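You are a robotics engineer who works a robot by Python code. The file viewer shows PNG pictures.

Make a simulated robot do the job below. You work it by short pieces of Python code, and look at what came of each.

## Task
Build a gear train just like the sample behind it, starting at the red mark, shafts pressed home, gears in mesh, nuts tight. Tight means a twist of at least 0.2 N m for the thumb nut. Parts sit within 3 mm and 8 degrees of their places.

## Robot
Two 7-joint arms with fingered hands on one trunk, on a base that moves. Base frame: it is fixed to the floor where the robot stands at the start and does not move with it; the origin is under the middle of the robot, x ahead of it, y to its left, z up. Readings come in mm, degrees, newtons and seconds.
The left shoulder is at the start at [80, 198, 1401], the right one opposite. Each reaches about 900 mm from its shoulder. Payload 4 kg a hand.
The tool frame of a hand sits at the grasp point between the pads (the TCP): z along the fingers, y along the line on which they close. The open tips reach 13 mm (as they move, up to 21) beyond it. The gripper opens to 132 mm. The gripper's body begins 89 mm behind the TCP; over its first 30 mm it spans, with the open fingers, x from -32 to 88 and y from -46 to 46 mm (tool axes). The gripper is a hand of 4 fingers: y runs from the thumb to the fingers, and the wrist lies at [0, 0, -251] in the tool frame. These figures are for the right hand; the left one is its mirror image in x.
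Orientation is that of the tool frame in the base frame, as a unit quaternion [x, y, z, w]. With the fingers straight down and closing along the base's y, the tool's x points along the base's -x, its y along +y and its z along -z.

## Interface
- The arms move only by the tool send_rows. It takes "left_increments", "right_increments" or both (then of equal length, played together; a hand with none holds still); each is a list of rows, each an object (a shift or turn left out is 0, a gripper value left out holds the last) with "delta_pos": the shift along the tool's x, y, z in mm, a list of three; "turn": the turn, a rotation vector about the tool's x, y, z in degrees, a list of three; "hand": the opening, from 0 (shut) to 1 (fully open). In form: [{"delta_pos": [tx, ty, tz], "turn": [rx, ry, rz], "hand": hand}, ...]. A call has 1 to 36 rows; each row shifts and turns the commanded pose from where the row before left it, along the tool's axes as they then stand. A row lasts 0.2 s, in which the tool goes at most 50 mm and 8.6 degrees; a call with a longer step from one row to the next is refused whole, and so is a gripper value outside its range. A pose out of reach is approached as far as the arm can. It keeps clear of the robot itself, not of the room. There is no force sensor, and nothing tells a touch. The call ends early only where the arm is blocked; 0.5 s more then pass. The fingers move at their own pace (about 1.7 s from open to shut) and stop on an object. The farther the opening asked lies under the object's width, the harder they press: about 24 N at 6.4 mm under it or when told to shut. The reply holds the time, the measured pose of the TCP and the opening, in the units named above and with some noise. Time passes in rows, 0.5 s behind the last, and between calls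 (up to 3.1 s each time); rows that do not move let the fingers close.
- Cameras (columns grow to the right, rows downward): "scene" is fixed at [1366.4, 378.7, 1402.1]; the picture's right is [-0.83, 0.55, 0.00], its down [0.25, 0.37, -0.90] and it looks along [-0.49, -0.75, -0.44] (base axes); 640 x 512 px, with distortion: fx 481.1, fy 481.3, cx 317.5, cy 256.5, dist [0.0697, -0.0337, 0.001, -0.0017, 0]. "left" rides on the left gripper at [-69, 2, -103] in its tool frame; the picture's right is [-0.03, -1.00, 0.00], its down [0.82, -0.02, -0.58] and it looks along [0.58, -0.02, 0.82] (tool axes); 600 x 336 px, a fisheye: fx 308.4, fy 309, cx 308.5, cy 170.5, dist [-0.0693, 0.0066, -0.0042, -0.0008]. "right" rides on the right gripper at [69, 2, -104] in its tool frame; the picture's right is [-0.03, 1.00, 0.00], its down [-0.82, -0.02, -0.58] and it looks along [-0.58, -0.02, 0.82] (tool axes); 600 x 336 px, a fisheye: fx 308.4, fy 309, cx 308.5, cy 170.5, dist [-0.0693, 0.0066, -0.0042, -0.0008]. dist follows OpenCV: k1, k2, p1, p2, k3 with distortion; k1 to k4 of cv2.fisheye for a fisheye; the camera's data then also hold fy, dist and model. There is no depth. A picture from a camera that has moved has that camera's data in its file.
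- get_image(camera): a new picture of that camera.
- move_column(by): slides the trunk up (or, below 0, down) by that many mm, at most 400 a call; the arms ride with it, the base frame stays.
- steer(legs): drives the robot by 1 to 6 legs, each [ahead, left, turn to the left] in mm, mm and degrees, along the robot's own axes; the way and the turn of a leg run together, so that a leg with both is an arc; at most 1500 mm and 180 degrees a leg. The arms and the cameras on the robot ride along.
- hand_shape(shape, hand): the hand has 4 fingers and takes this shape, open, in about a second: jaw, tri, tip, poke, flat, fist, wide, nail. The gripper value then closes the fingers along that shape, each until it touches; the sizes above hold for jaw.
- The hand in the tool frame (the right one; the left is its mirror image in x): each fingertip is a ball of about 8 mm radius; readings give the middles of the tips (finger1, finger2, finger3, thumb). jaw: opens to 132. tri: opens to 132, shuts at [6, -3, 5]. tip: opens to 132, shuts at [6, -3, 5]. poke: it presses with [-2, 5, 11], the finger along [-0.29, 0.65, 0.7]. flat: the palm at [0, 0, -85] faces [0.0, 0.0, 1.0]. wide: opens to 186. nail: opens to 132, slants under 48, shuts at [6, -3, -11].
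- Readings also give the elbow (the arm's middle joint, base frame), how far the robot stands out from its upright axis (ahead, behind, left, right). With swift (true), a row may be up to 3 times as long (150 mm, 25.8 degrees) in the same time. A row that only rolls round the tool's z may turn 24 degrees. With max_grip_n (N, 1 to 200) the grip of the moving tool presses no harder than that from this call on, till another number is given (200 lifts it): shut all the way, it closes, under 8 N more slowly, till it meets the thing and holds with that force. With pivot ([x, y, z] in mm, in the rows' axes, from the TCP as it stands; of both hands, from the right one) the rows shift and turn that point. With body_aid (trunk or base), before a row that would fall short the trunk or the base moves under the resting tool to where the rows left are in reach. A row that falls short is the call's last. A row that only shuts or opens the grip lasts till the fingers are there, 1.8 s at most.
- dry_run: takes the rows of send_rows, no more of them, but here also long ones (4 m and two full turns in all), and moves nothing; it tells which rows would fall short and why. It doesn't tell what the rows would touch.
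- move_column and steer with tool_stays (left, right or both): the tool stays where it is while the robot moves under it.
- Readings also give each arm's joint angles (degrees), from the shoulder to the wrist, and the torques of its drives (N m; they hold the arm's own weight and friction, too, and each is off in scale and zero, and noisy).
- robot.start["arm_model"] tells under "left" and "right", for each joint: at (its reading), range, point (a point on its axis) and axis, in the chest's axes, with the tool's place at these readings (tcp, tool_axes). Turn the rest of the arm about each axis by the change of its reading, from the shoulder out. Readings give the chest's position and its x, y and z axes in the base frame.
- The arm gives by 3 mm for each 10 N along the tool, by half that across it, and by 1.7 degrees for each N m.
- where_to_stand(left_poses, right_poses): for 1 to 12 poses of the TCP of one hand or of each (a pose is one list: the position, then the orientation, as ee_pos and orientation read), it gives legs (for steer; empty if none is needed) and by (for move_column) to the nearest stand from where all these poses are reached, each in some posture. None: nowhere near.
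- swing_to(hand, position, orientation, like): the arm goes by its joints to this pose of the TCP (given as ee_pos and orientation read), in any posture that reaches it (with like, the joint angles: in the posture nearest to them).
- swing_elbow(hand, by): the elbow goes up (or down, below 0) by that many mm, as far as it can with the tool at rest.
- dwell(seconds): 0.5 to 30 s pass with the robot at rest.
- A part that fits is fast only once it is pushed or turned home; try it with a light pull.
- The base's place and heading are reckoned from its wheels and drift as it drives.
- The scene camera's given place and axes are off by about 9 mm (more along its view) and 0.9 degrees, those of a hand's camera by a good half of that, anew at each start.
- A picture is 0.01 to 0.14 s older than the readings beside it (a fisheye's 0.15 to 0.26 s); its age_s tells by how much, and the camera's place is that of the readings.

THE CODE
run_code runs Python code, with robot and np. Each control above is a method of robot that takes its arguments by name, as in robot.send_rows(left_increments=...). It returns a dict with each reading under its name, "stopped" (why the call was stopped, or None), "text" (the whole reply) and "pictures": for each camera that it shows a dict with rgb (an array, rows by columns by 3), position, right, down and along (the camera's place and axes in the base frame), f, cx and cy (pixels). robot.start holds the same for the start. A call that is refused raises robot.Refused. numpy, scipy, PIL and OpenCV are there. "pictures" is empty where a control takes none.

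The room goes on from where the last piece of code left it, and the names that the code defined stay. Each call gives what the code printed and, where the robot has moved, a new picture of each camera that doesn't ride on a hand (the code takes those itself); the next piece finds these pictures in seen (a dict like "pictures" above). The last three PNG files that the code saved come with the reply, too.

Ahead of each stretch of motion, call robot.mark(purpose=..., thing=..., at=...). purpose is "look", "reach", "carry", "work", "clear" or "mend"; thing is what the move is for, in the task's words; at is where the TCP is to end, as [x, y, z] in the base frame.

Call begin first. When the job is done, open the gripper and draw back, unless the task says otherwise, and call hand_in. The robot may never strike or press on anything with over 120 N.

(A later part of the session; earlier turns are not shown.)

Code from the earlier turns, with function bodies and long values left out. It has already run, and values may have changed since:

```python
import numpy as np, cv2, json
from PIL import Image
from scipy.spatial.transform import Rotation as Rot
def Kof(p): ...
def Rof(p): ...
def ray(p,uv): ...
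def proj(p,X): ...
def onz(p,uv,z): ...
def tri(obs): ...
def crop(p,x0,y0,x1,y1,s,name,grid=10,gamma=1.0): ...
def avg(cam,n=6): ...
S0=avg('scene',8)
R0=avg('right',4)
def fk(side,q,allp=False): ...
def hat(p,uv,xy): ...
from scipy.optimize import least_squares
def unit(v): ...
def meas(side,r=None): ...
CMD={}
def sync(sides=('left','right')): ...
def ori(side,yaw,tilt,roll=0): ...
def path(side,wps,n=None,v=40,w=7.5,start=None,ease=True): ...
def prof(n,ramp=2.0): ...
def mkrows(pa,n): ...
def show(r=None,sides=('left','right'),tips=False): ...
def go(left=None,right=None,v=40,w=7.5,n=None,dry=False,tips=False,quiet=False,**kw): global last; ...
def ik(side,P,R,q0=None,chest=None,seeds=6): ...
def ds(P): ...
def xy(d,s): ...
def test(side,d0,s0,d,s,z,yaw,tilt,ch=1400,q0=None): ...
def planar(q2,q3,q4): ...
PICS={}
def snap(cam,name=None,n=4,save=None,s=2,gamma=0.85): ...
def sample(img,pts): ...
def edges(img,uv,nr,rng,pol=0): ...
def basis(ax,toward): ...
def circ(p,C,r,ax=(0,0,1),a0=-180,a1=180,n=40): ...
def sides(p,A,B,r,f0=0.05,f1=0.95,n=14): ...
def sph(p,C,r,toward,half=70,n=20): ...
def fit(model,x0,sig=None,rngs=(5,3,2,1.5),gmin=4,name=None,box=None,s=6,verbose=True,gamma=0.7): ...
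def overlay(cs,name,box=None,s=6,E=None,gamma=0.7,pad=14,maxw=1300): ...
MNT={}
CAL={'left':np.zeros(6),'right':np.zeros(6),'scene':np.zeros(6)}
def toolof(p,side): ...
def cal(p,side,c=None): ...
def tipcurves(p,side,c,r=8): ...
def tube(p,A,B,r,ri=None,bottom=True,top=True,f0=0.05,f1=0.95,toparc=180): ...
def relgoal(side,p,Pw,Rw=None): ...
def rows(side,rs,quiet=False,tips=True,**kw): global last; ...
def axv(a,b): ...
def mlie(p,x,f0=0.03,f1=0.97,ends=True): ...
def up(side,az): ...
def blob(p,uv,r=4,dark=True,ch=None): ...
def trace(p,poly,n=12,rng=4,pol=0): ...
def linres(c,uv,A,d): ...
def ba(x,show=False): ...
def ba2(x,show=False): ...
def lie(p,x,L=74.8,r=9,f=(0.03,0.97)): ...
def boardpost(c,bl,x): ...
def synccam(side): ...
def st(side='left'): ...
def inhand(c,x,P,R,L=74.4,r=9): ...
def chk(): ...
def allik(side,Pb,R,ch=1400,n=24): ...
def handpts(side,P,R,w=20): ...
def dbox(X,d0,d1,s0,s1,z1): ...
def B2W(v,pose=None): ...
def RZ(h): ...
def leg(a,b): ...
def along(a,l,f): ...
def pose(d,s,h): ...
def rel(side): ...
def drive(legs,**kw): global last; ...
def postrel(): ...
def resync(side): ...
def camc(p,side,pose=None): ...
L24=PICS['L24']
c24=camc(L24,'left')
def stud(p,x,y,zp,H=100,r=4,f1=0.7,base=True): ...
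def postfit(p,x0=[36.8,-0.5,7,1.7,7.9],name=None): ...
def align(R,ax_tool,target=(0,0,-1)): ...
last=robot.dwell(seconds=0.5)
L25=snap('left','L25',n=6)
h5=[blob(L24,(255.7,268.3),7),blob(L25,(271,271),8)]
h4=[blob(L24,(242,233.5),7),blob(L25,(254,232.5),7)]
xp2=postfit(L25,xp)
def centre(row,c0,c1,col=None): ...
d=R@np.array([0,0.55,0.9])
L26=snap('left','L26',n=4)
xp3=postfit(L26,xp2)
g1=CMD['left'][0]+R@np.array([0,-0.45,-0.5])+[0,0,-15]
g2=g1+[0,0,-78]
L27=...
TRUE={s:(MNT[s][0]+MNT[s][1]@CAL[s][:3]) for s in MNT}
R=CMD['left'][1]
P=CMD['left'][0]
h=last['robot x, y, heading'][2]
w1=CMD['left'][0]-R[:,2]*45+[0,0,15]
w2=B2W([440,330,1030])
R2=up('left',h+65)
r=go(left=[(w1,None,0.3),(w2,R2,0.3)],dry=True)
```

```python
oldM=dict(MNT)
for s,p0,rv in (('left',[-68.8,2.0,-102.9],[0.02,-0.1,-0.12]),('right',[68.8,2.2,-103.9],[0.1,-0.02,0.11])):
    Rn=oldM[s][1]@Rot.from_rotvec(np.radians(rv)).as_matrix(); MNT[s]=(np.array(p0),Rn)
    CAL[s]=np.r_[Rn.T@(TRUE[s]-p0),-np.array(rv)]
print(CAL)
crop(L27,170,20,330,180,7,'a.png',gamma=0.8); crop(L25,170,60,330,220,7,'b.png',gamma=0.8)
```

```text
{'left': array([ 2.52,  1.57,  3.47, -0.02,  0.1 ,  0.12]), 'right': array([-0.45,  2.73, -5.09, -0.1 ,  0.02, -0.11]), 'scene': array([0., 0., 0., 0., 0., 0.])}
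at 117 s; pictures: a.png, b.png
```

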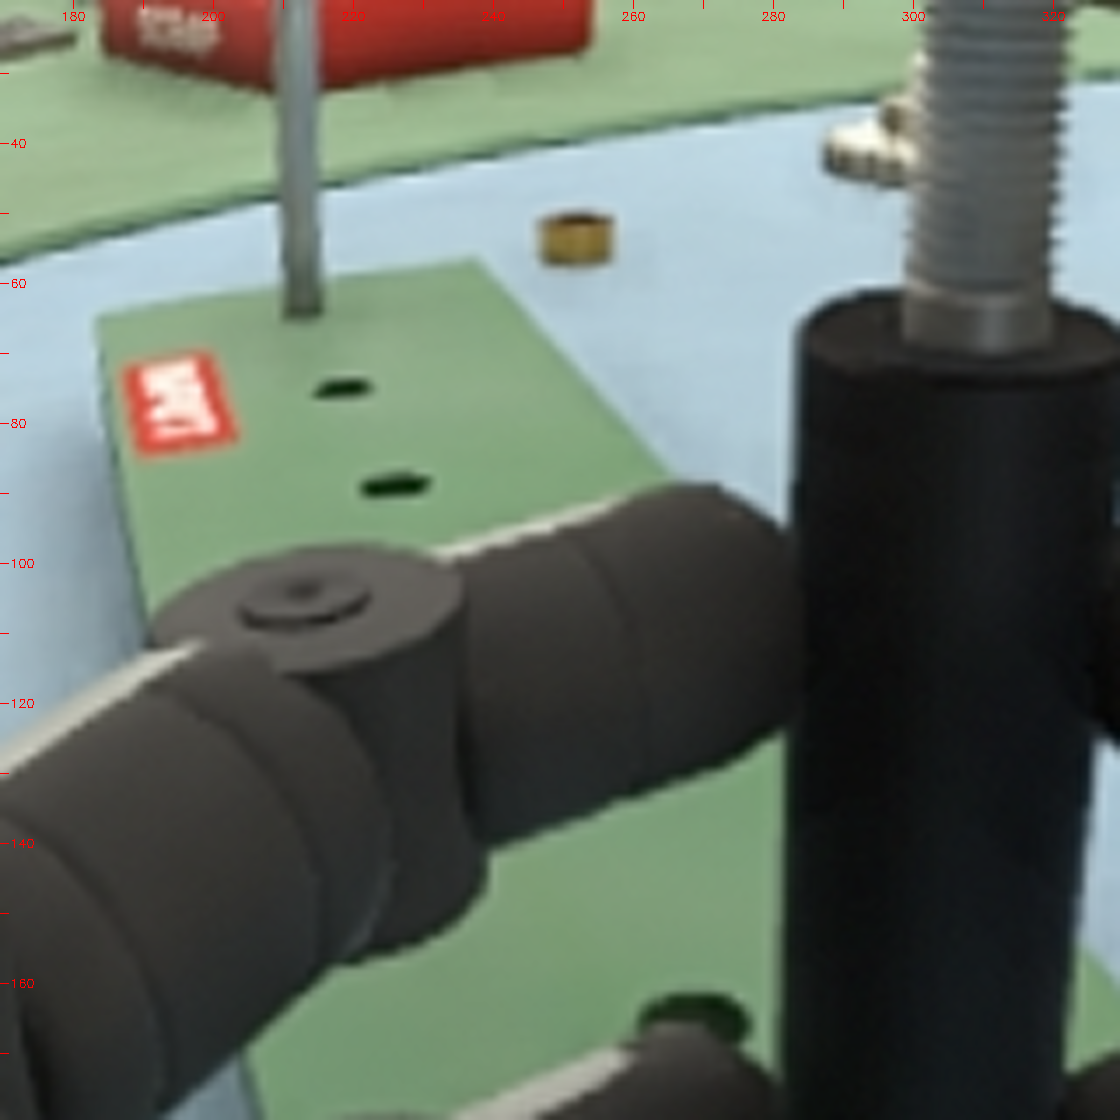

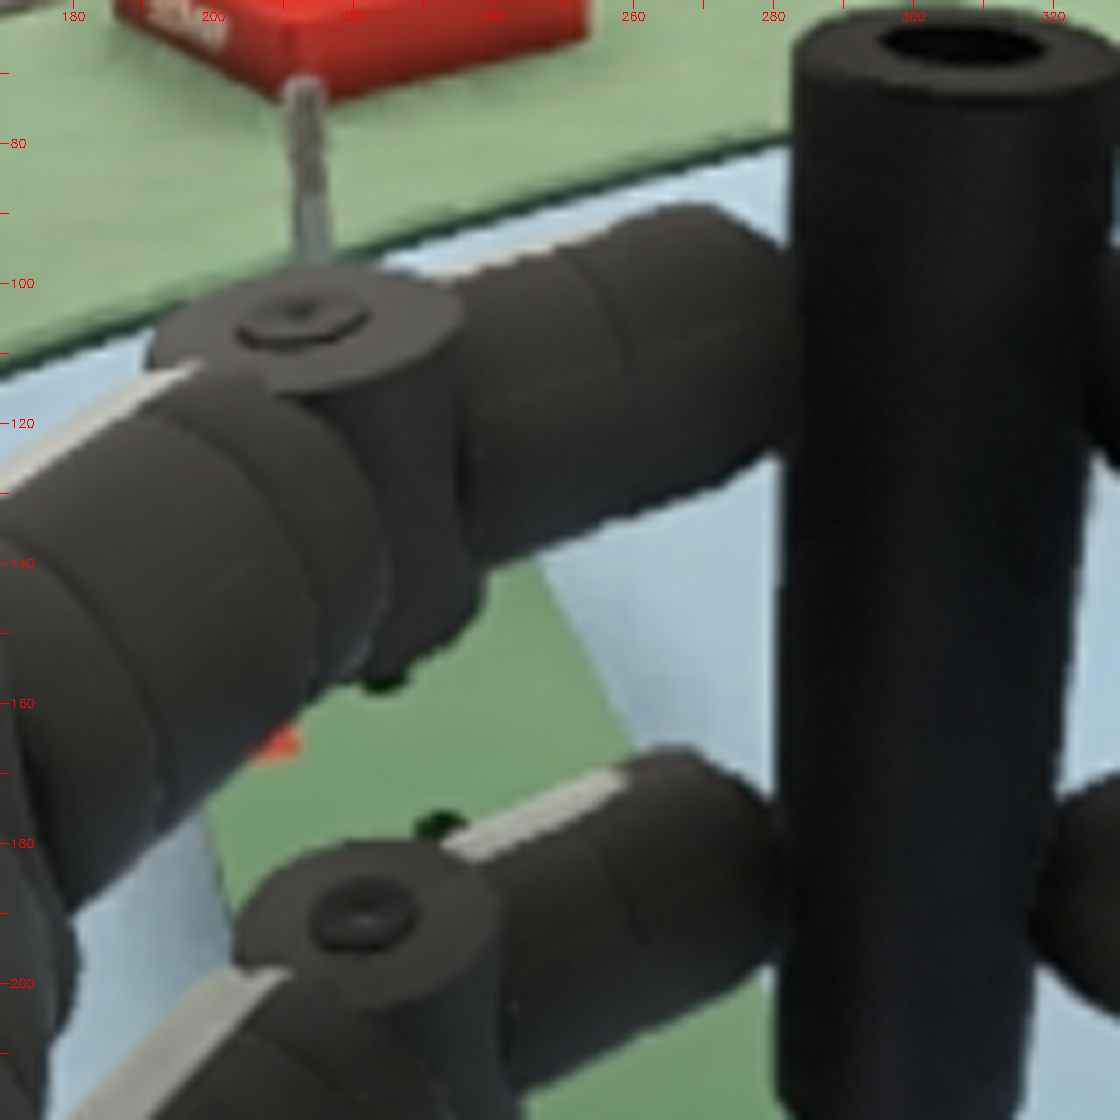

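```python
V=[L24,L25,L26,L27]
ob={'h5':{0:h5[0],1:h5[1],2:blob(L26,(272,260.5),8),3:np.array([268.3,164.8]),'s':blob(S0,(197.8,272.4),3)},
'h4':{0:h4[0],1:h4[1],2:blob(L26,(254.5,221),7),'s':blob(S0,(203,263),3)},
'h3':{'s':blob(S0,(207.5,254.6),3)},
'h2':{2:blob(L26,(232,166.5),5),3:blob(L27,(226,88.7),6),'s':blob(S0,(211.6,247),3)},
'h1':{0:blob(L24,(217,163.5),5),3:blob(L27,(218.3,75),5),'s':blob(S0,(216,239.3),3)},
'A':{3:np.array([212.6,63.9]),'s':np.array([219.4,231.9])},'B':{0:np.array([273.4,308.4]),1:np.array([292.5,315.8]),2:np.array([295,307.3]),'s':np.array([192.3,282.4])}}
free={'cBR':({0:(326,318),1:(350,325),2:(356,316.5),'s':(207.4,288.5)},1),'cAL':({3:(183.2,64.3),'s':(208,228.8)},1),'cAR':({3:(237.5,56.2),'s':(235.4,229.2)},1),'cBL':({3:(239.5,281),'s':(172.2,288.3)},1),
 'cBLb':({3:(245,303.5),'s':(172.8,296.4)},0),'box':({3:(505,107.5),'s':(364.5,271.5)},0),'p1top':({0:(454.5,114),3:(485,52),'s':(357.3,234.8)},2),'talltop':({0:(501,170.5),3:(542,105),'s':(356.2,269)},2),
 'brtop':({0:(360.5,70.5),3:(373.5,25),'s':(364.2,203)},2),'bltop':({3:(395.5,54.5),'s':(325.2,234)},2),'Atop':({0:(203.8,85),1:(213,71.5),'s':(216.4,197.3)},2),'s1':({3:(251.7,50.8),'s':(253,223.5)},2)}
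def scam(e):
    c=dict(S0); Rr=Rot.from_rotvec(np.radians(e[3:6])).as_matrix(); c['position']=S0['position']+e[:3]
    for a in ['right','down','along']: c[a]=Rr@S0[a]
    return c
fn=list(free)
def ba3(x,show=False):
    cr=x[:3]; c6=np.r_[CAL['left'][:3]+np.cross(np.radians(cr-CAL['left'][3:]),[0,0,-125.]),cr]; cs={}
    for k,p in enumerate(V):
        e=x[3+6*k:9+6*k]; P,R=p['cmd']; P=P+R@np.array([-2.9,-1.3,0.36]); R=Rot.from_rotvec(np.radians(e[3:])).as_matrix()@R
        raw=dict(p); raw['position']=P+e[:3]+R@MNT['left'][0]; raw['right'],raw['down'],raw['along']=(R@oldM['left'][1]).T; cs[k]=cal(raw,'left',c6-np.r_[0,0,0,CAL['left'][3:]])
    cs['s']=scam(x[27:33]); B=np.array(x[33:36]); a=x[36]; d=np.array([np.cos(a),np.sin(a),0]); t=dict(zip(['h5','h4','h3','h2','h1','A'],x[37:43])); t['B']=0; o=[]
    for n,dd in ob.items():
        for k,uv in dd.items(): o.append((n,k,(proj(cs[k],B+d*t[n])-uv)/(0.25 if n[0]=='h' else 0.5)))
    for i,n in enumerate(fn):
        X=x[44+3*i:47+3*i]
        for k,uv in free[n][0].items(): o.append((n,k,(proj(cs[k],X)-uv)/0.6))
        if free[n][1]<2: o.append((n,'z',np.array([X[2]-(B[2] if free[n][1] else x[43])])/0.1))
    if show:
        for n,k,r in o:
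            if np.abs(r).max()>1.5: print(n,k,r)
    return np.concatenate([r for _,_,r in o]+[(cr-CAL['left'][3:])/0.3,x[3:27]/np.tile([.5,.5,.5,.1,.1,.1],4),x[27:33]/[60,60,8,.8,.8,3]])
c_=[camc(p,'left') for p in V]; sc=scam([28,-20,0,0,0,0])
X0=[tri([({**dict(enumerate(c_)),'s':sc}[k],uv) for k,uv in free[n][0].items()])[0] for n in fn]
x0=np.r_[CAL['left'][3:],np.zeros(24),[28,-20,0,0,0,0],[1113,-566,877],np.radians(236),[49,97,142,186,234,283],857,np.ravel(X0)]
o=least_squares(ba3,x0,loss='soft_l1'); ba3(o.x,True); sd=np.sqrt(np.diag(np.linalg.inv(o.jac.T@o.jac))); x=o.x
print('rot',x[:3],sd[:3]); print(x[3:27].reshape(4,6)); print('scene',x[27:33],sd[27:33]); print('B',x[33:36],sd[33:36],np.degrees(x[36]),'t',x[37:43],sd[37:43],'table',x[43])
for i,n in enumerate(fn): print(n,x[44+3*i:47+3*i])
```

```text
rot [0.15 0.23 0.04] [0.19 0.28 0.24]
[[-0.23 -0.11 -0.1   0.01  0.01 -0.02]
 [ 0.    0.48 -0.24  0.06 -0.01 -0.02]
 [-0.1  -0.36  0.69 -0.05  0.02  0.04]
 [ 0.39  0.05 -0.09 -0.01  0.   -0.01]]
scene [16.65  2.2   1.23 -0.23  0.69  1.29] [7.94 8.33 5.54 0.21 0.28 0.41]
B [1110.25 -565.89  878.48] [0.89 0.75 1.37] 236.24100229514866 t [ 47.74  96.16 142.69 188.17 238.67 289.75] [0.47 0.81 1.92 1.8  2.24 3.79] table 857.7119466439137
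cBR [1093.25 -523.56  878.48]
cAL [ 968.74 -846.91  878.48]
cAR [ 904.12 -804.82  878.48]
cBL [1157.52 -564.25  878.48]
cBLb [1157.15 -564.45  857.71]
box [ 724.59 -439.39  857.71]
p1top [ 709.63 -493.81  930.78]
talltop [ 785.14 -394.61  900.13]
brtop [ 480.44 -765.29  891.1 ]
bltop [ 709.25 -639.88  879.42]
Atop [ 952.25 -802.18  980.78]
s1 [ 832.87 -841.96  867.27]
at 117 s; pictures: none, as the robot has not moved
```

```python
XB=x.copy(); SC=scam(XB[27:33]); ZT=857.7; ZP=878.3
e1,e2=onz(SC,(160,221),ZT),onz(SC,(156,511),ZT); eS=unit((e2-e1)[:2]); eD=np.array([-eS[1],eS[0]]); O_T=e1[:2].copy(); HT=np.degrees(np.arctan2(eD[1],eD[0])); print(O_T,HT)
MAP={}
for n,uv,h in [('black',(251.2,328.7),33),('blue',(325.2,234),22),('white',(295.2,209.2),33),('brown',(364.2,203),33),('nut1',(334,351.8),11),('nut2',(533.6,382.2),11),
 ('s1',(253,223.5),10),('post1',(357.3,234.8),72),('tall',(356.2,269),42),('s2',(497.5,418),10),('t2',(554,411.3),32),
 ('bar0',(276.5,262),8),('bar6',(337.5,317.5),8),('rack0',(382,312),20),('rack1',(391.8,324.3),20),('rack2',(402.3,337.3),20),('rack3',(413.8,352),20),('rack4',(426.5,368),20),('box fr',(441,366),0),('box fl',(364.5,271.5),0),('edge',(508,312),0)]:
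    MAP[n]=onz(SC,uv,ZT+h); print(n,MAP[n],ds(MAP[n]))
for n,uv in (('grey',(432.5,104)),('mid',(474.5,121))): MAP[n]=onz(c24,uv,ZT+3); print(n,MAP[n],ds(MAP[n]))
PB=XB[33:36].copy(); dR=np.array([np.cos(XB[36]),np.sin(XB[36]),0]); TH=dict(zip([5,4,3,2,1,'A'],XB[37:43])); TH['B']=0
for k in TH: print(k,ds(PB+dR*TH[k]))
print(hat(SC,(432,325),MAP['rack4'][:2]),hat(SC,(449,304),MAP['box fr'][:2]))
a=last['robot x, y, heading']; l=leg(a,pose(-280,445,HT)); print(ds(a),l)
robot.mark(purpose="reach",thing="first shaft in the rack",at=[*MAP['rack0'][:2],960])
drive([l])
```

```text
[ 1053.59 -1024.27] 163.93442853742857
black [1084.42 -315.85  890.7 ] [166.42 689.29]
blue [ 708.89 -640.57  879.7 ] [437.42 273.33]
white [ 696.62 -827.95  890.7 ] [397.35  89.87]
brown [ 480.82 -764.26  890.7 ] [622.36  91.35]
nut1 [ 975.83 -200.96  868.7 ] [302.56 769.64]
nut2 [739.24  36.75 868.7 ] [595.69 932.6 ]
s1 [ 833.47 -840.53  867.7 ] [262.38 115.65]
post1 [ 707.52 -497.33  929.7 ] [478.38 410.59]
tall [ 784.65 -395.06  899.7 ] [432.56 530.22]
s2 [854.88  58.8  867.7 ] [490.67 985.79]
t2 [794.74 105.4  889.7 ] [ 561.36 1013.92]
bar0 [ 891.92 -582.01  865.7 ] [277.75 380.25]
bar6 [ 904.3  -294.15  865.7 ] [345.51 660.29]
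rack0 [ 826.6  -248.78  877.7 ] [432.73 682.39]
rack1 [ 838.45 -204.37  877.7 ] [433.64 728.35]
rack2 [ 849.72 -161.14  877.7 ] [434.77 773.01]
rack3 [ 861.93 -116.81  877.7 ] [435.3  818.99]
rack4 [873.75 -72.8  877.7 ] [436.13 864.55]
box fr [828.55 -80.85 857.7 ] [477.33 844.3 ]
box fl [ 725.3  -438.45  857.7 ] [477.59 472.09]
edge [ 579.13 -136.21  857.7 ] [701.7  722.08]
grey [ 516.27 -559.89  860.7 ] [644.85 297.55]
mid [ 534.61 -450.41  860.7 ] [657.52 407.83]
5 [ 86.92 410.68]
4 [101.64 364.55]
3 [115.78 320.22]
2 [129.6 276.9]
1 [144.95 228.79]
A [160.47 180.12]
B [ 72.41 456.16]
[873.73 -72.78 964.21] [829.48 -81.95 984.94]
[-480.05  810.89] [192.9, 369.7, 2.23]
stopped None pose 1442.9 -666.9 163.8 ds [-275.21  451.15] t 120.1
at 120 s; pictures: scene
```

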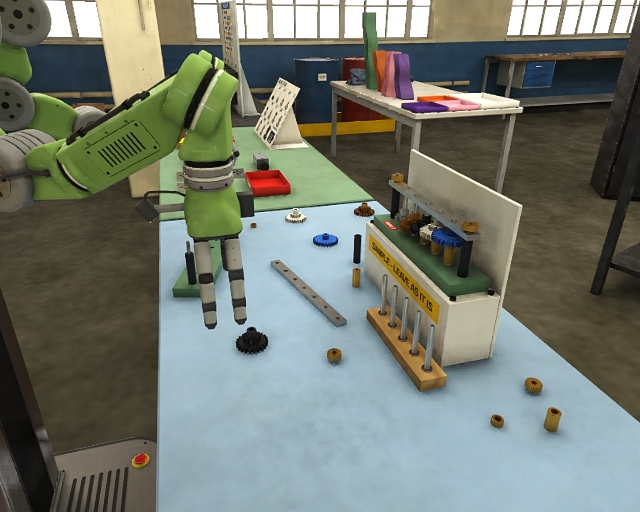

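```python
last=robot.dwell(seconds=0.5); resync('left'); resync('right'); show(last)
R6=snap('right','R6',save='a.png',n=8); L28=snap('left','L28',save='b.png',n=8)
R6['tips']=np.array(last['right_fingertips']); L28['tips']=np.array(last['left_fingertips'])
r6=camc(R6,'right'); print(proj(r6,[MAP['rack0'],MAP['rack4'],MAP['black']]))
```

```text
t 120.6 stopped None
left [ 928.3 -862.7 1033.2] err [ 1.    1.54 -1.58] [-0.04 -0.11 -0.13] w 38.7 q [20.2, -20.6, 73.5, 65.4, 104.9, 165.0, -120.5] tq [0.34, 9.16, 13.5, 5.56, -0.11, -0.05, -0.03]
right [1179.1 -193.3 1069.9] err [-1.66  0.62 -1.36] [-0.06  0.    0.07] w 132.0 q [31.6, -34.1, 95.0, 56.7, 107.3, 162.4, -14.4] tq [-0.89, 11.15, 17.31, 6.67, -0.05, -0.2, 0.26]
[[404.9  257.55]
 [294.5  264.14]
 [440.37 110.43]]
at 121 s; pictures: scene, a.png, b.png
```

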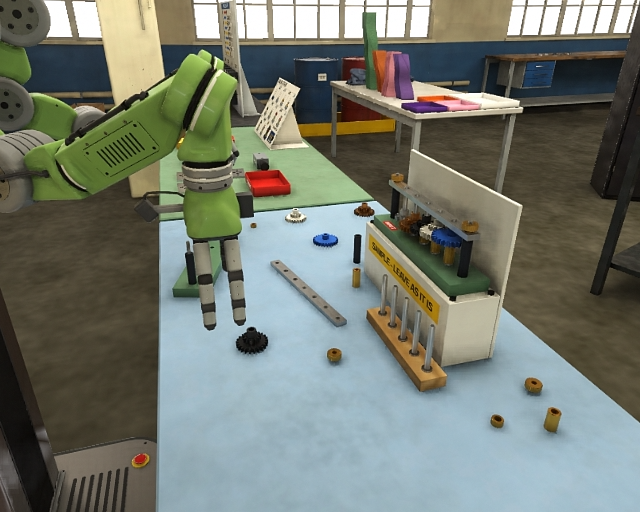

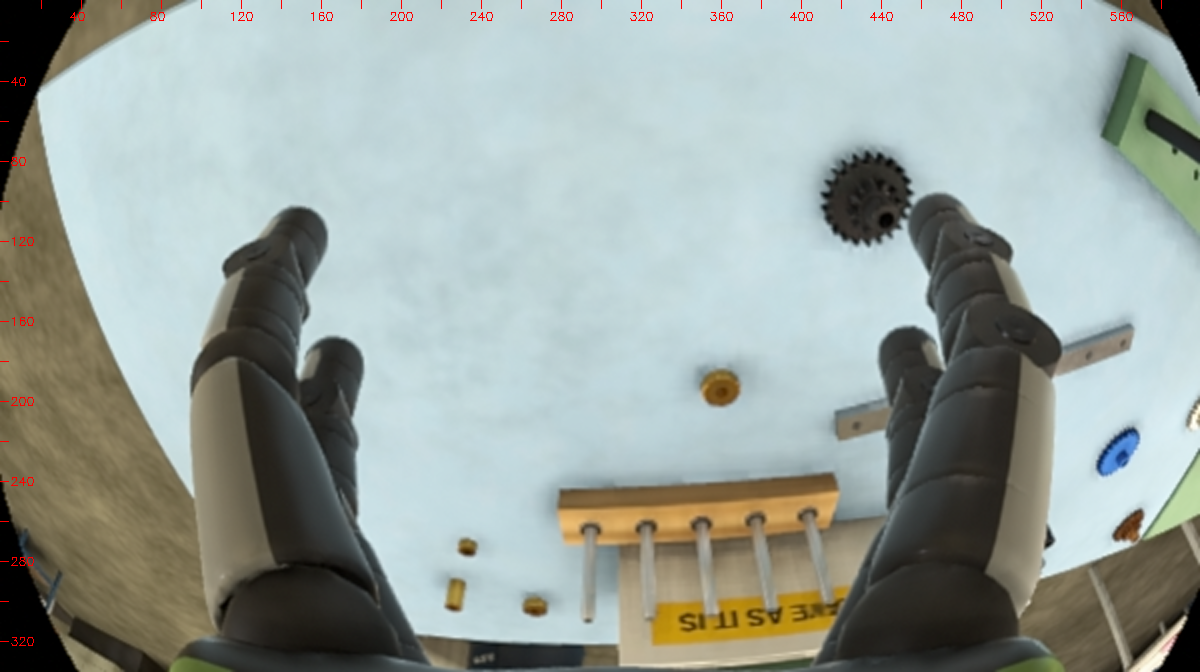

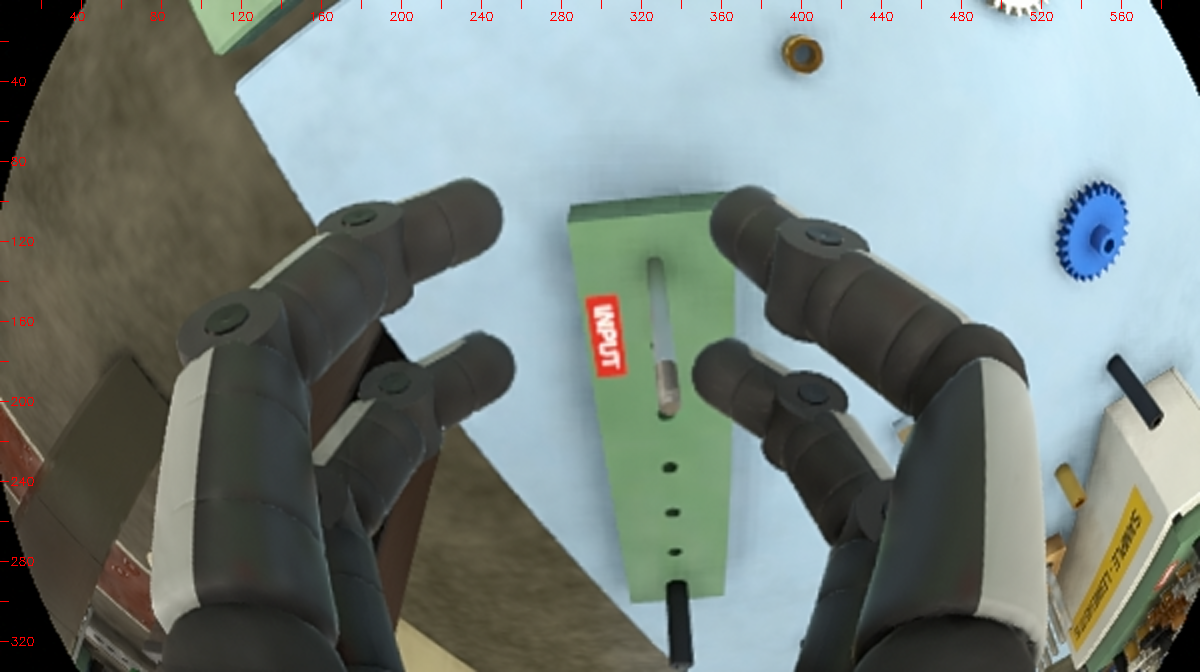

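```python
RK=ori('right',HT,20,180); FAR=np.array([-18,0,5.])
def W3(d,s,z): return np.r_[xy(d,s),z]
gA=W3(370,690,1050)-RK@FAR
pin=np.r_[MAP['rack0'][:2],952]
r=go(right=[(gA,RK,0.22),(pin-RK@FAR,RK,0.22)],dry=True)
if 'every row' in r['text']:
    go(right=[(gA,RK,0.22)],tips=True); last=robot.dwell(seconds=0.5); print(last['right_fingertips'],last['right_width'])
    R7=snap('right','R7',save='a.png',n=12); R7['tips']=np.array(last['right_fingertips']); r7=camc(R7,'right')
    print(toolof(R7,'right')[0]-CMD['right'][0])
```

```text
rows 12 every row is in reach
right fingertips at the last pose, as now bent (base frame): [[839.0, -330.0, 940.0], [806.0, -321.0, 952.0], [847.0, -178.0, 952.0], [879.0, -188.0, 940.0]]
t 123.6 stopped None
right [ 905.9 -264.  1048.8] err [-0.99 -0.02  0.26] [-0.13  0.03  0.09] w 28.1 q [5.4, 4.9, 53.8, 59.0, 140.6, 121.0, 43.5] tq [-0.62, 19.03, 17.79, 7.32, 0.0, -0.46, 0.24]
  tips tip [[17.3, 21.7, 5.8], [-18.1, 22.2, 5.6], [-17.6, -22.3, 6.4], [18.1, -22.7, 5.4]]
[[17.3, 21.7, 5.8], [-18.1, 22.2, 5.6], [-17.6, -22.3, 6.4], [18.1, -22.7, 5.4]] 28.2
[-1.07 -0.1  -0.78]
at 124 s; pictures: scene, a.png
```

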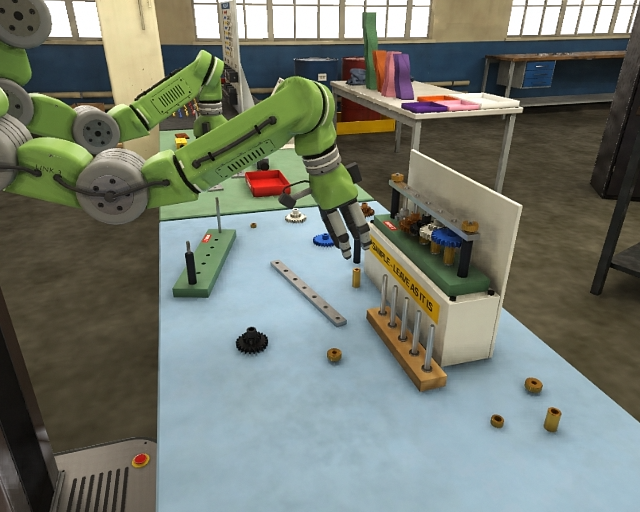

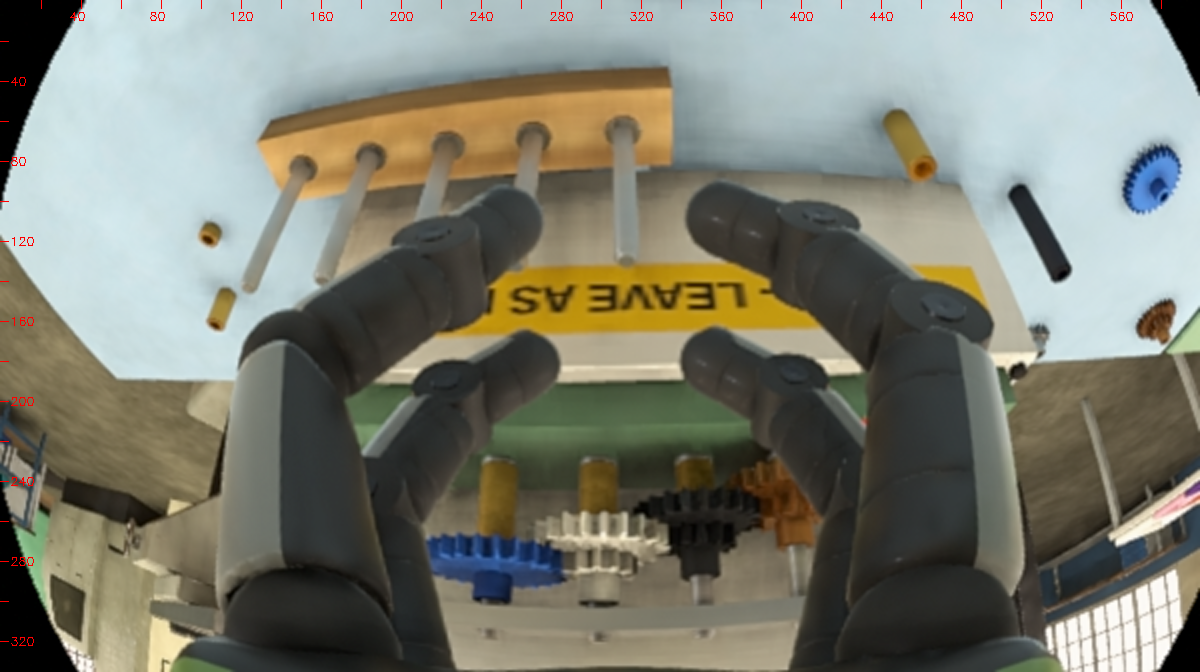

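```python
crop(R7,200,210,430,336,5.5,'a.png',gamma=0.7); im=Image.open('a.png').rotate(180); im.save('a.png')
crop(R7,110,25,350,155,5.4,'b.png',gamma=1.0)
crop(R6,270,225,430,320,7,'c.png',gamma=1.0)
```

```text
at 124 s; pictures: a.png, b.png, c.png
```

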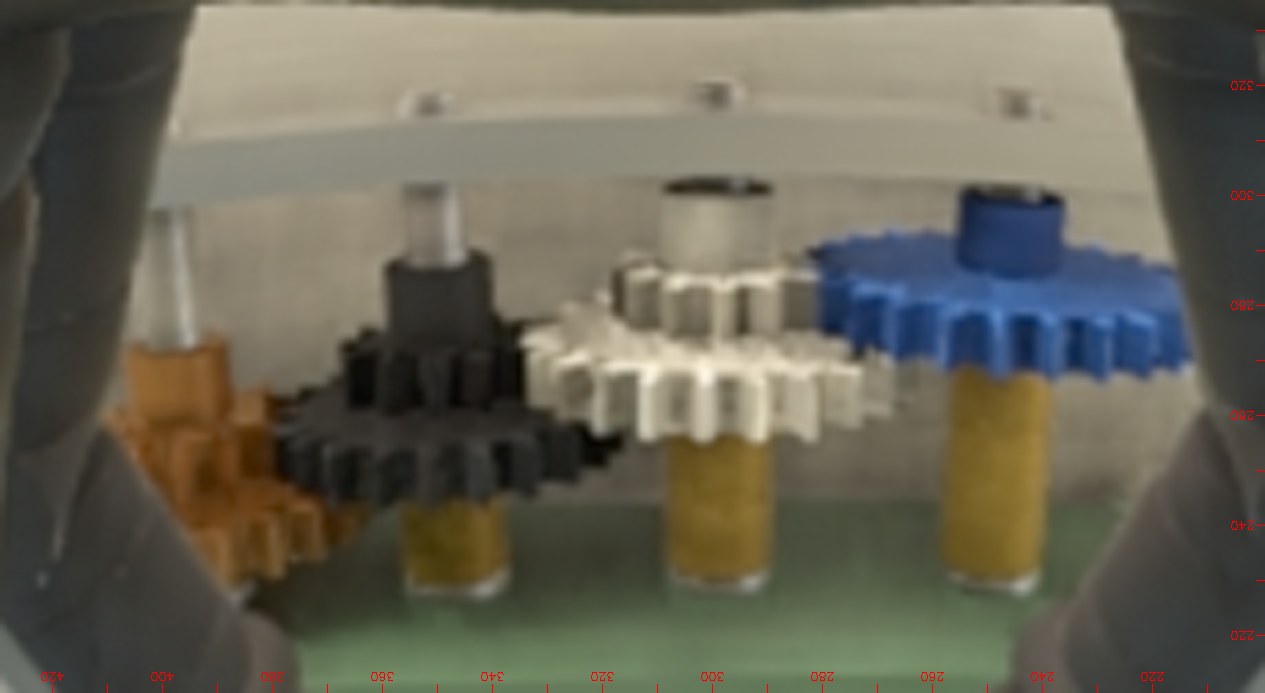

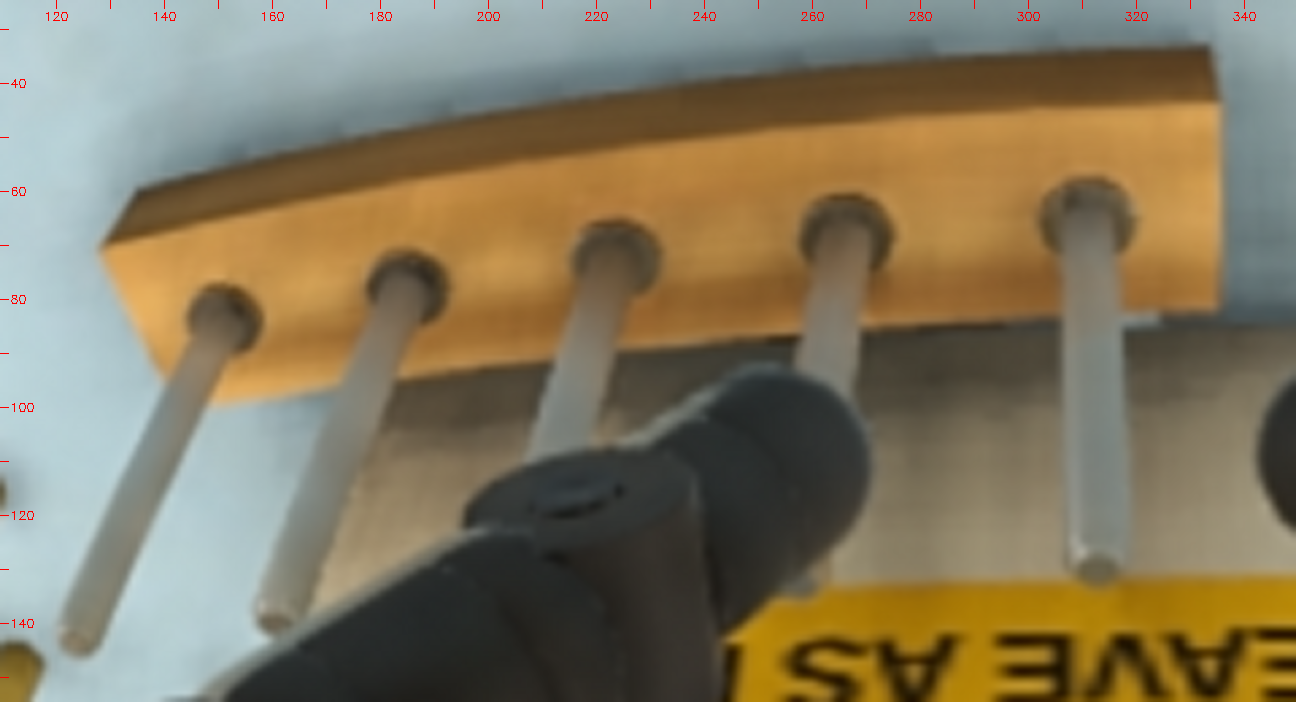

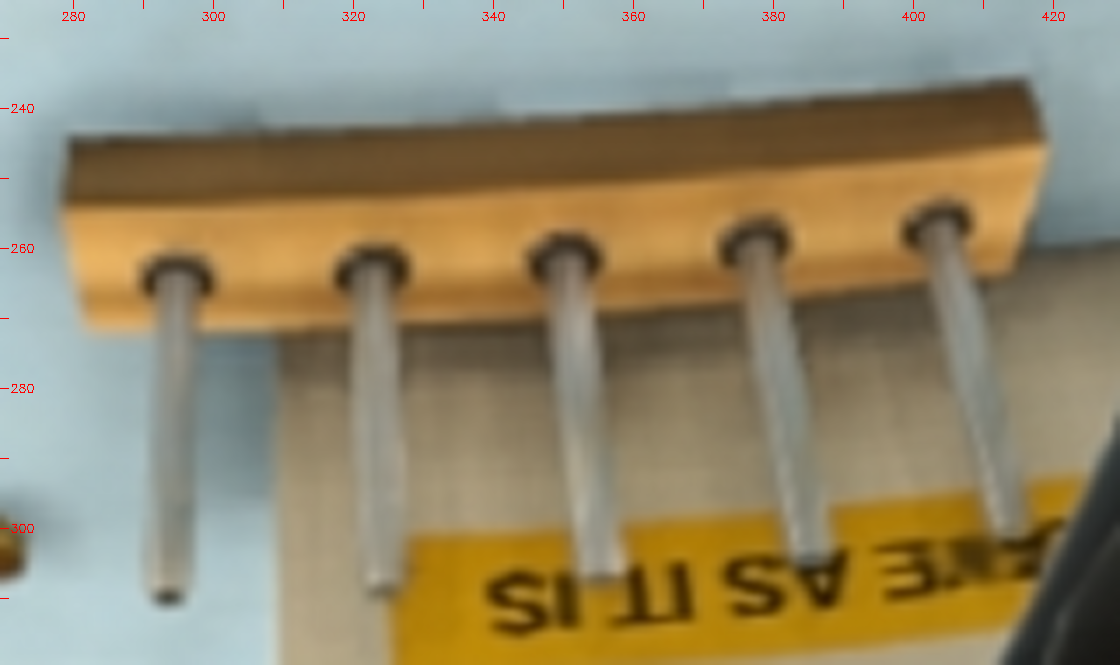

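```python
def tipcentres(p,side):
    out=[]
    for j in range(4):
        xx=fit(lambda x:[tipcurves(dict(p,tips=p['tips']+np.r_[x[0]*0.82,x[1],(1 if side=='right' else -1)*x[0]*0.58]),side,CAL[side],8.15)[j]],[0,0],[3,3],rngs=(4,3,2,1.5),verbose=False)
        P,R=toolof(p,side); out.append(proj(cal(p,side),P+R@(p['tips'][j]+np.r_[xx[0]*0.82,xx[1],(1 if side=='right' else -1)*xx[0]*0.58])))
    return np.array(out)
TC=[(p,tipcentres(p,'right')) for p in (R0,R7)]
for p,t in TC: print(t.ravel())
F={'tf0':((418.8,245.2),(335.5,43.5)),'tf4':((278.7,254),(128.7,69.8)),'bf0':((416,236),(333.3,33.2)),'bf4':((279.3,244.5),(135,59.7)),'tb0':((414.5,263.3),(334.8,82)),
'c0':((403.3,257.8),(311,65.7)),'c1':((377.2,259.7),(266.3,68.5)),'c2':((350.2,261.8),(223.6,73.3)),'c3':((322.5,263.6),(185,78.5)),'c4':((294.7,264.8),(151,84)),
't0':((413.7,300.8),(312.5,129.7)),'t3':((324,309),(161,139.3)),'t4':((293.2,309.8),(124.4,143)),
's2':(blob(R6,(233.5,274),6),blob(R7,(104,116),8)),'t2':(blob(R6,(227.5,297),10,True,[0,0,1]),blob(R7,(110.5,154),13,True,[0,0,1]))}
fn=list(F)
def ba4(x,show=False):
    cs=[]
    for k,p in enumerate((R6,R7)):
        e=x[6+6*k:12+6*k]; P,R=p['cmd']; R=Rot.from_rotvec(np.radians(e[3:])).as_matrix()@R
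        raw=dict(p); raw['position']=P+e[:3]+R@MNT['right'][0]; raw['right'],raw['down'],raw['along']=(R@MNT['right'][1]).T; cs.append(cal(raw,'right',x[:6]))
    X=dict(zip(fn,x[18:].reshape(-1,3))); o=[]
    for n in fn:
        for k in (0,1): o.append((n,k,(proj(cs[k],X[n])-F[n][k])/(0.8 if n in('s2','t2') else 0.4)))
    o.append(('lvl',0,np.array([X['tf0'][2]-X['tf4'][2],X['tf0'][2]-X['tb0'][2],X['bf0'][2]-X['bf4'][2]]+[X['c0'][2]-X['c%d'%i][2] for i in range(1,5)])/0.15))
    o.append(('vert',0,np.r_[(X['tf0']-X['bf0'])[:2],(X['tf4']-X['bf4'])[:2]]/0.1))
    o.append(('shaft',0,np.concatenate([(X['t%d'%i]-X['c%d'%i])[:2] for i in (0,3,4)])/1.0))
    o.append(('table',0,np.array([X['bf0'][2]-ZT])/2.5))
    for p,t in TC:
        P,R=toolof(p,'right'); tt=p['tips'].copy(); tt[:,0]=np.sign(tt[:,0])*18; tt[:,1]=np.sign(tt[:,1])*np.abs(tt[:,1]).mean(); tt[:,2]=5.3
        o.append(('tip',0,(proj(cal(p,'right',x[:6]),P+tt@R.T)-t).ravel()/1.0))
    if show:
        for n,k,r in o:
            if np.abs(r).max()>1.3: print(n,k,r)
    return np.concatenate([r for _,_,r in o]+[x[:3]/5,x[3:6]/0.5,x[6:18]/np.tile([.8,.8,.8,.12,.12,.12],2)])
x0=np.r_[CAL['right'],np.zeros(12),np.ravel([tri(list(zip((r6,r7),F[n])))[0] for n in fn])]
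o=least_squares(ba4,x0,loss='soft_l1'); ba4(o.x,True); sd=np.sqrt(np.diag(np.linalg.inv(o.jac.T@o.jac))); x=o.x
print(x[:6],sd[:6],CAL['right']); print(x[6:18].reshape(2,6))
for i,n in enumerate(fn): print(n,x[18+3*i:21+3*i],sd[18+3*i:21+3*i],ds(x[18+3*i:21+3*i]))
print(MNT['right'][0]+MNT['right'][1]@x[:3])
```

```text
[470.36 113.31 453.43 178.32 166.85 183.47 147.22 120.04]
[362.19 109.51 356.92 180.45 262.55 182.35 250.84 112.15]
tb0 0 [-2.26 -0.03]
tip 0 [-0.45  0.37 -0.21 -0.23 -0.04 -0.24  2.8   0.17]
[-0.74  2.9  -4.77  0.02  0.09 -0.01] [0.58 0.63 0.57 0.26 0.2  0.15] [-0.45  2.73 -5.09 -0.1   0.02 -0.11]
[[ 0.09 -0.04 -0.04  0.02 -0.01 -0.  ]
 [-0.09  0.04 -0.02 -0.04  0.02  0.01]]
tf0 [ 851.83 -274.46  878.36] [1.84 1.12 1.67] [401.38 664.69]
tf4 [907.87 -58.61 878.34] [1.7  1.57 1.67] [407.27 887.63]
bf0 [ 851.84 -274.46  858.35] [1.84 1.12 1.75] [401.37 664.7 ]
bf4 [907.87 -58.6  858.37] [1.7  1.57 1.75] [407.27 887.64]
tb0 [ 805.26 -262.69  878.37] [2.2  1.23 1.68] [449.39 663.12]
c0 [ 834.53 -245.64  881.25] [1.9  1.09 1.8 ] [425.98 687.6 ]
c1 [ 845.74 -203.11  881.24] [1.84 1.14 1.8 ] [426.98 731.58]
c2 [ 856.33 -160.12  881.25] [1.81 1.25 1.8 ] [428.7  775.81]
c3 [ 867.39 -117.42  881.25] [1.73 1.37 1.8 ] [429.89 819.91]
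c4 [878.64 -74.82 881.25] [1.74 1.53 1.8 ] [430.86 863.96]
t0 [ 834.59 -245.47  966.6 ] [2.01 0.99 1.56] [425.97 687.79]
t3 [ 867.24 -117.37  965.67] [1.67 1.34 1.43] [430.05 819.92]
t4 [878.06 -74.89 965.43] [1.67 1.49 1.46] [431.41 863.73]
s2 [857.64  51.23 863.93] [3.14 3.53 3.4 ] [485.93 979.27]
t2 [796.26  98.12 873.15] [4.   4.33 3.71] [ 557.89 1007.34]
[  69.2     1.47 -109.47]
at 124 s; pictures: none, as the robot has not moved
```

```python
CAL['right']=np.array([-0.65,2.85,-4.85,0,0.07,-0.03])
RACK=[np.array(v) for v in ([834.55,-245.55],[845.7,-203.0],[856.4,-160.2],[867.3,-117.4],[878.3,-74.8])]
RK=ori('right',HT-28,20,180)
pin=np.r_[RACK[0],955]; g=pin-RK@FAR
r=go(right=[(g+[0,0,28],RK,0.17),(g,RK,0.17)],v=25,dry=True)
if 'every row' in r['text']:
    go(right=[(g+[0,0,28],RK,0.17),(g,RK,0.17)],v=25); last=robot.dwell(seconds=0.5); print(last['right_fingertips'],last['right_width'])
    R8=snap('right','R8',n=8); R8['tips']=np.array(last['right_fingertips']); r8=camc(R8,'right')
    print(toolof(R8,'right')[0]-CMD['right'][0]); print(proj(r8,[np.r_[RACK[0],966],np.r_[RACK[0],881.2],pin]))
    crop(R8,190,20,420,240,4.5,'a.png',gamma=0.9)
```

```text
rows 7 every row is in reach
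right fingertips at the last pose, as now bent (base frame): [[843.0, -285.0, 942.0], [819.0, -262.0, 954.0], [849.0, -230.0, 954.0], [875.0, -253.0, 943.0]]
t 126.1 stopped None
right [ 847.9 -259.5  953.3] err [-0.03 -1.   -0.24] [ 0.22 -0.09  0.12] w 20.6 q [-1.0, 23.0, 29.6, 47.7, 139.8, 99.4, 88.0] tq [-0.67, 22.25, 18.03, 7.73, -0.13, -0.6, 0.22]
[[18.4, 18.3, 6.0], [-18.1, 19.3, 6.5], [-18.1, -19.0, 5.7], [17.5, -18.4, 6.3]] 20.6
[ 0.54 -2.76  0.21]
[[309.7  202.31]
 [308.14  81.48]
 [309.44 181.64]]
at 127 s; pictures: scene, a.png
```

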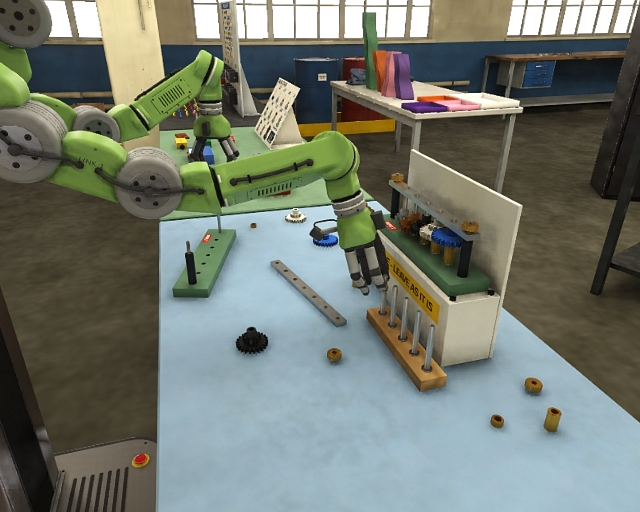

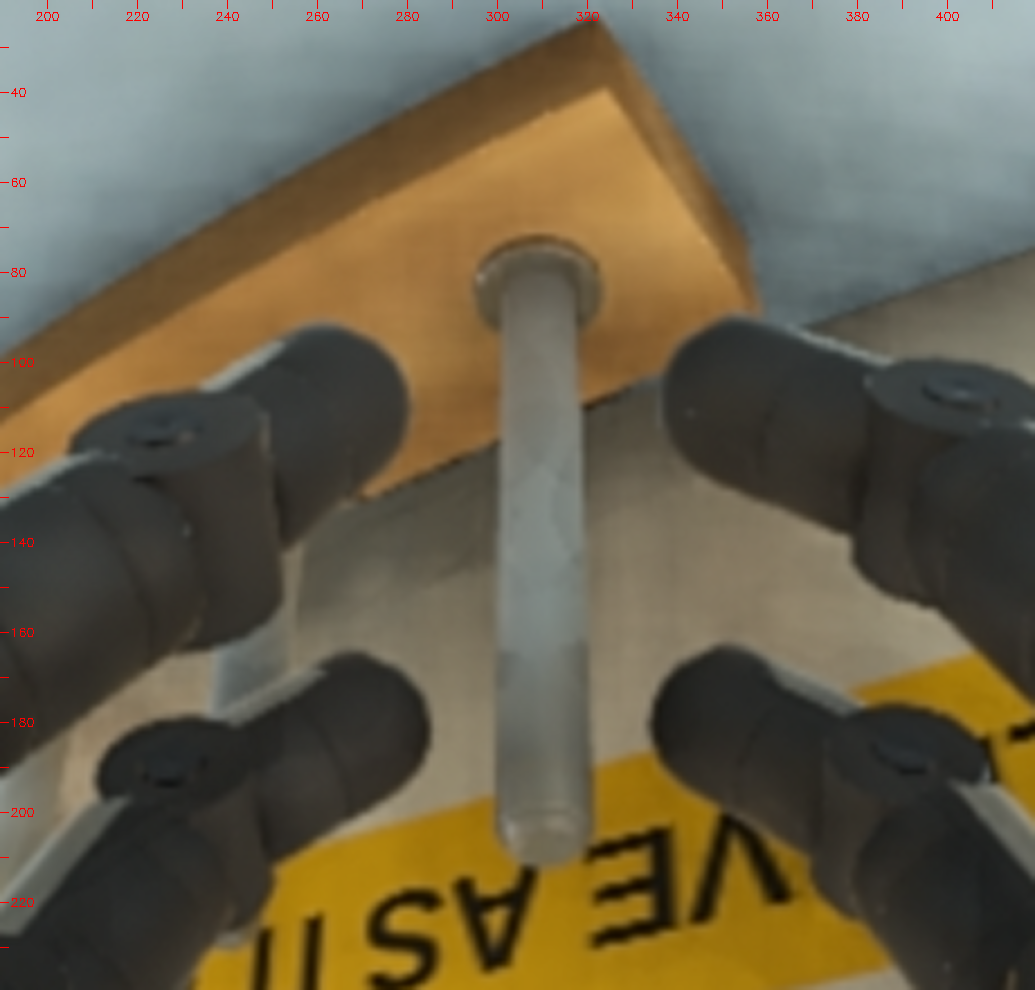

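```python
def shaft(p,C,ax=(0,0,1),L=85,f=(0.12,0.92),rc=7.0,hc=2.5,r=4.0,top=True,coll=True):
    """C: centre of the collar's top face"""
    C=np.array(C,float); ax=unit(ax); T=C+L*ax; out=[(p,c) for c in sides(p,C,T,r,*f,n=12)]
    if coll: out+=[(p,circ(p,C-ax*hc,rc,ax,-75,75,14)),(p,circ(p,C,rc,ax,92,135,6)),(p,circ(p,C,rc,ax,-135,-92,6))]
    if top: out+=[(p,circ(p,T,r*0.75,ax,125,235,8))]
    return out
def nud(p,side,e):
    P,R=p['cmd']; return camc(p,side,(P+e[:3],Rot.from_rotvec(np.radians(e[3:6])).as_matrix()@R if len(e)>3 else R))
def seg(A,B,n=12,f0=0.08,f1=0.92): return np.array(A)+np.linspace(f0,f1,n)[:,None]*(np.array(B)-np.array(A))
def rackedges(p,x,f=0.45):
    O=np.array([x[0],x[1],x[2]]); u=np.array([np.cos(x[3]),np.sin(x[3]),0]); v=np.array([-u[1],u[0],0]); z=np.array([0,0,x[5]])
    return [(p,seg(O,O+u*223*f)),(p,seg(O-z,O-z+u*223*f)),(p,seg(O,O+v*x[4]))]
def mod(x):
    out=[]
    for k,p in enumerate((R7,R8)):
        c=nud(p,'right',x[14+6*k:20+6*k]); out+=shaft(c,[x[6],x[7],x[2]+x[8]],[x[9],x[10],1],x[11],rc=x[12],hc=x[8],r=x[13])+rackedges(c,x)
    return out
x0=np.r_[851.8,-274.5,878.3,np.radians(75.45),48,20, 834.5,-245.6,2.5,0,0,85,7,4, np.zeros(6),[1.3,-1.8,0,0,0,0]]
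x=fit(mod,x0,np.r_[2,2,1.5,.01,1,.5, 2,2,.7,.02,.02,1,1,.3,[.6,.6,.6,.1,.1,.1],[1.5,1.5,1,.2,.2,.2]],rngs=(4,3,2,1.5),name='a.png',gamma=1)
P,R=R8['cmd']; P=P+x[20:23]; C=np.array([x[6],x[7],x[2]+x[8]]); ax=unit([x[9],x[10],1])
for l in (0,74,x[11]): print(l,R.T@(C+ax*l-P))
print(tipcentres(R8,'right'),proj(cal(R8,'right'),toolof(R8,'right')[0]+np.array([[18,18.5,5.3],[-18,18.5,5.3],[-18,-18.5,5.3],[18,-18.5,5.3]])@toolof(R8,'right')[1].T))
```

```text
fit [ 852.22 -275.2   879.63    1.32   48.     20.54  834.87 -245.8     2.98    0.01   -0.01   85.51    8.77    4.78   -0.15   -0.05    0.05   -0.01    0.02
    0.      1.78   -0.96   -0.72    0.05    0.     -0.01] sd [0.58 0.43 0.76 0.   0.7  0.28 0.61 0.44 0.41 0.01 0.   0.52 0.13 0.09 0.38 0.37 0.39 0.07 0.07 0.07 0.52 0.49 0.5  0.13 0.13 0.13] rms 0.24
0 [ 5.06  0.51 72.88]
74 [-19.64   0.53   3.12]
85.50525611450593 [-23.48   0.53  -7.72]
[[356.49 109.09]
 [351.3  180.49]
 [267.94 181.97]
 [260.65 111.01]] [[352.68 109.89]
 [348.78 180.4 ]
 [270.19 181.96]
 [262.41 111.93]]
at 127 s; pictures: a.png
```

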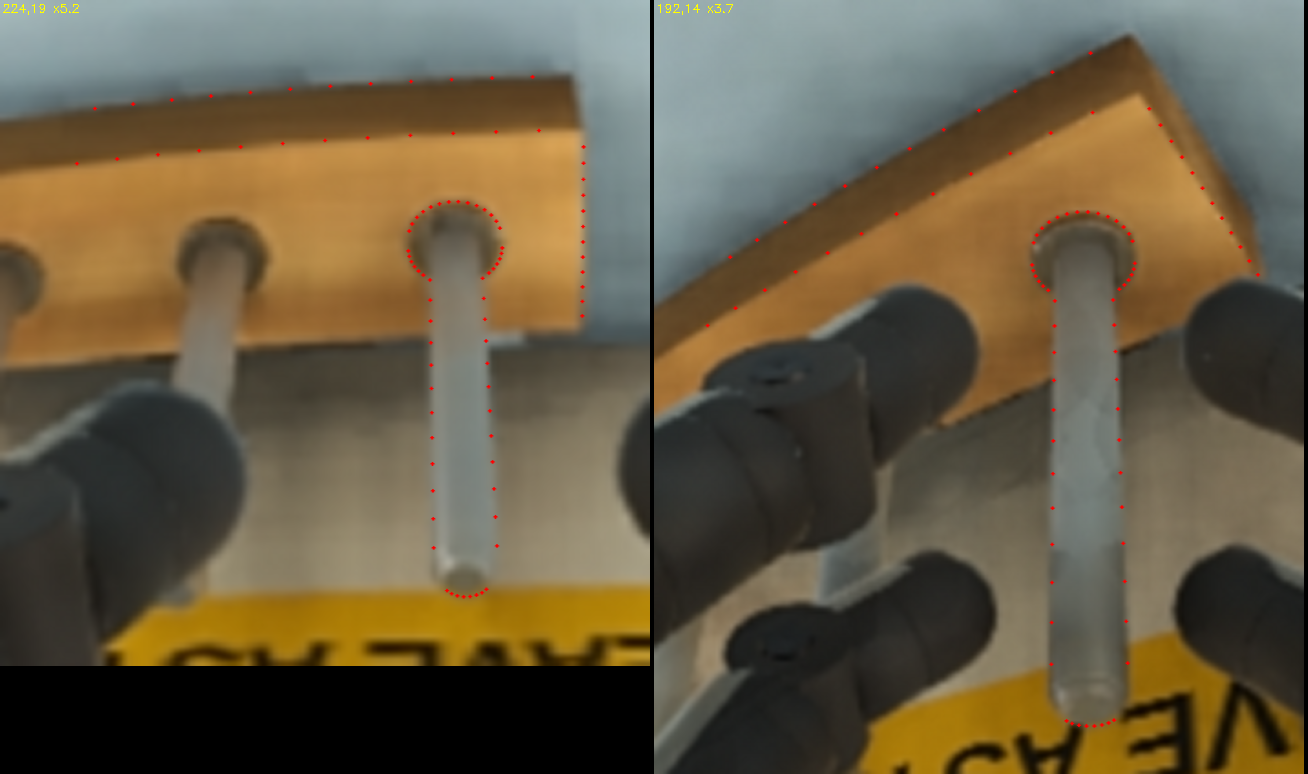

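```python
XS=x.copy(); SH=dict(L=85.5,rc=8.8,hc=3.0,r=4.8)
fw=unit([*RK[:2,2],0])
rows('right',[(fw*1.1+RK[:,1]*0.3,0.13),(None,0.03),(),()],quiet=True,max_grip_n=5); st('right'); print(last['right_fingertips'])
R9=snap('right','R9',n=6); r9=camc(R9,'right'); crop(R9,190,20,420,240,4.5,'a.png',gamma=0.9)
```

```text
t 127.9 cam-tool [ 847.77 -259.1   953.61] rd-cmd [ 0.77 -1.15 -0.64] tq [-0.73, 23.37, 18.44, 7.85] w 6.9 tipz [3.2, 4.9, 5.4, 2.1] ch 1398.2
[[18.7, 5.5, 3.2], [-17.7, 11.0, 4.9], [-18.6, -10.4, 5.4], [17.6, -8.1, 2.1]]
at 128 s; pictures: scene, a.png
```

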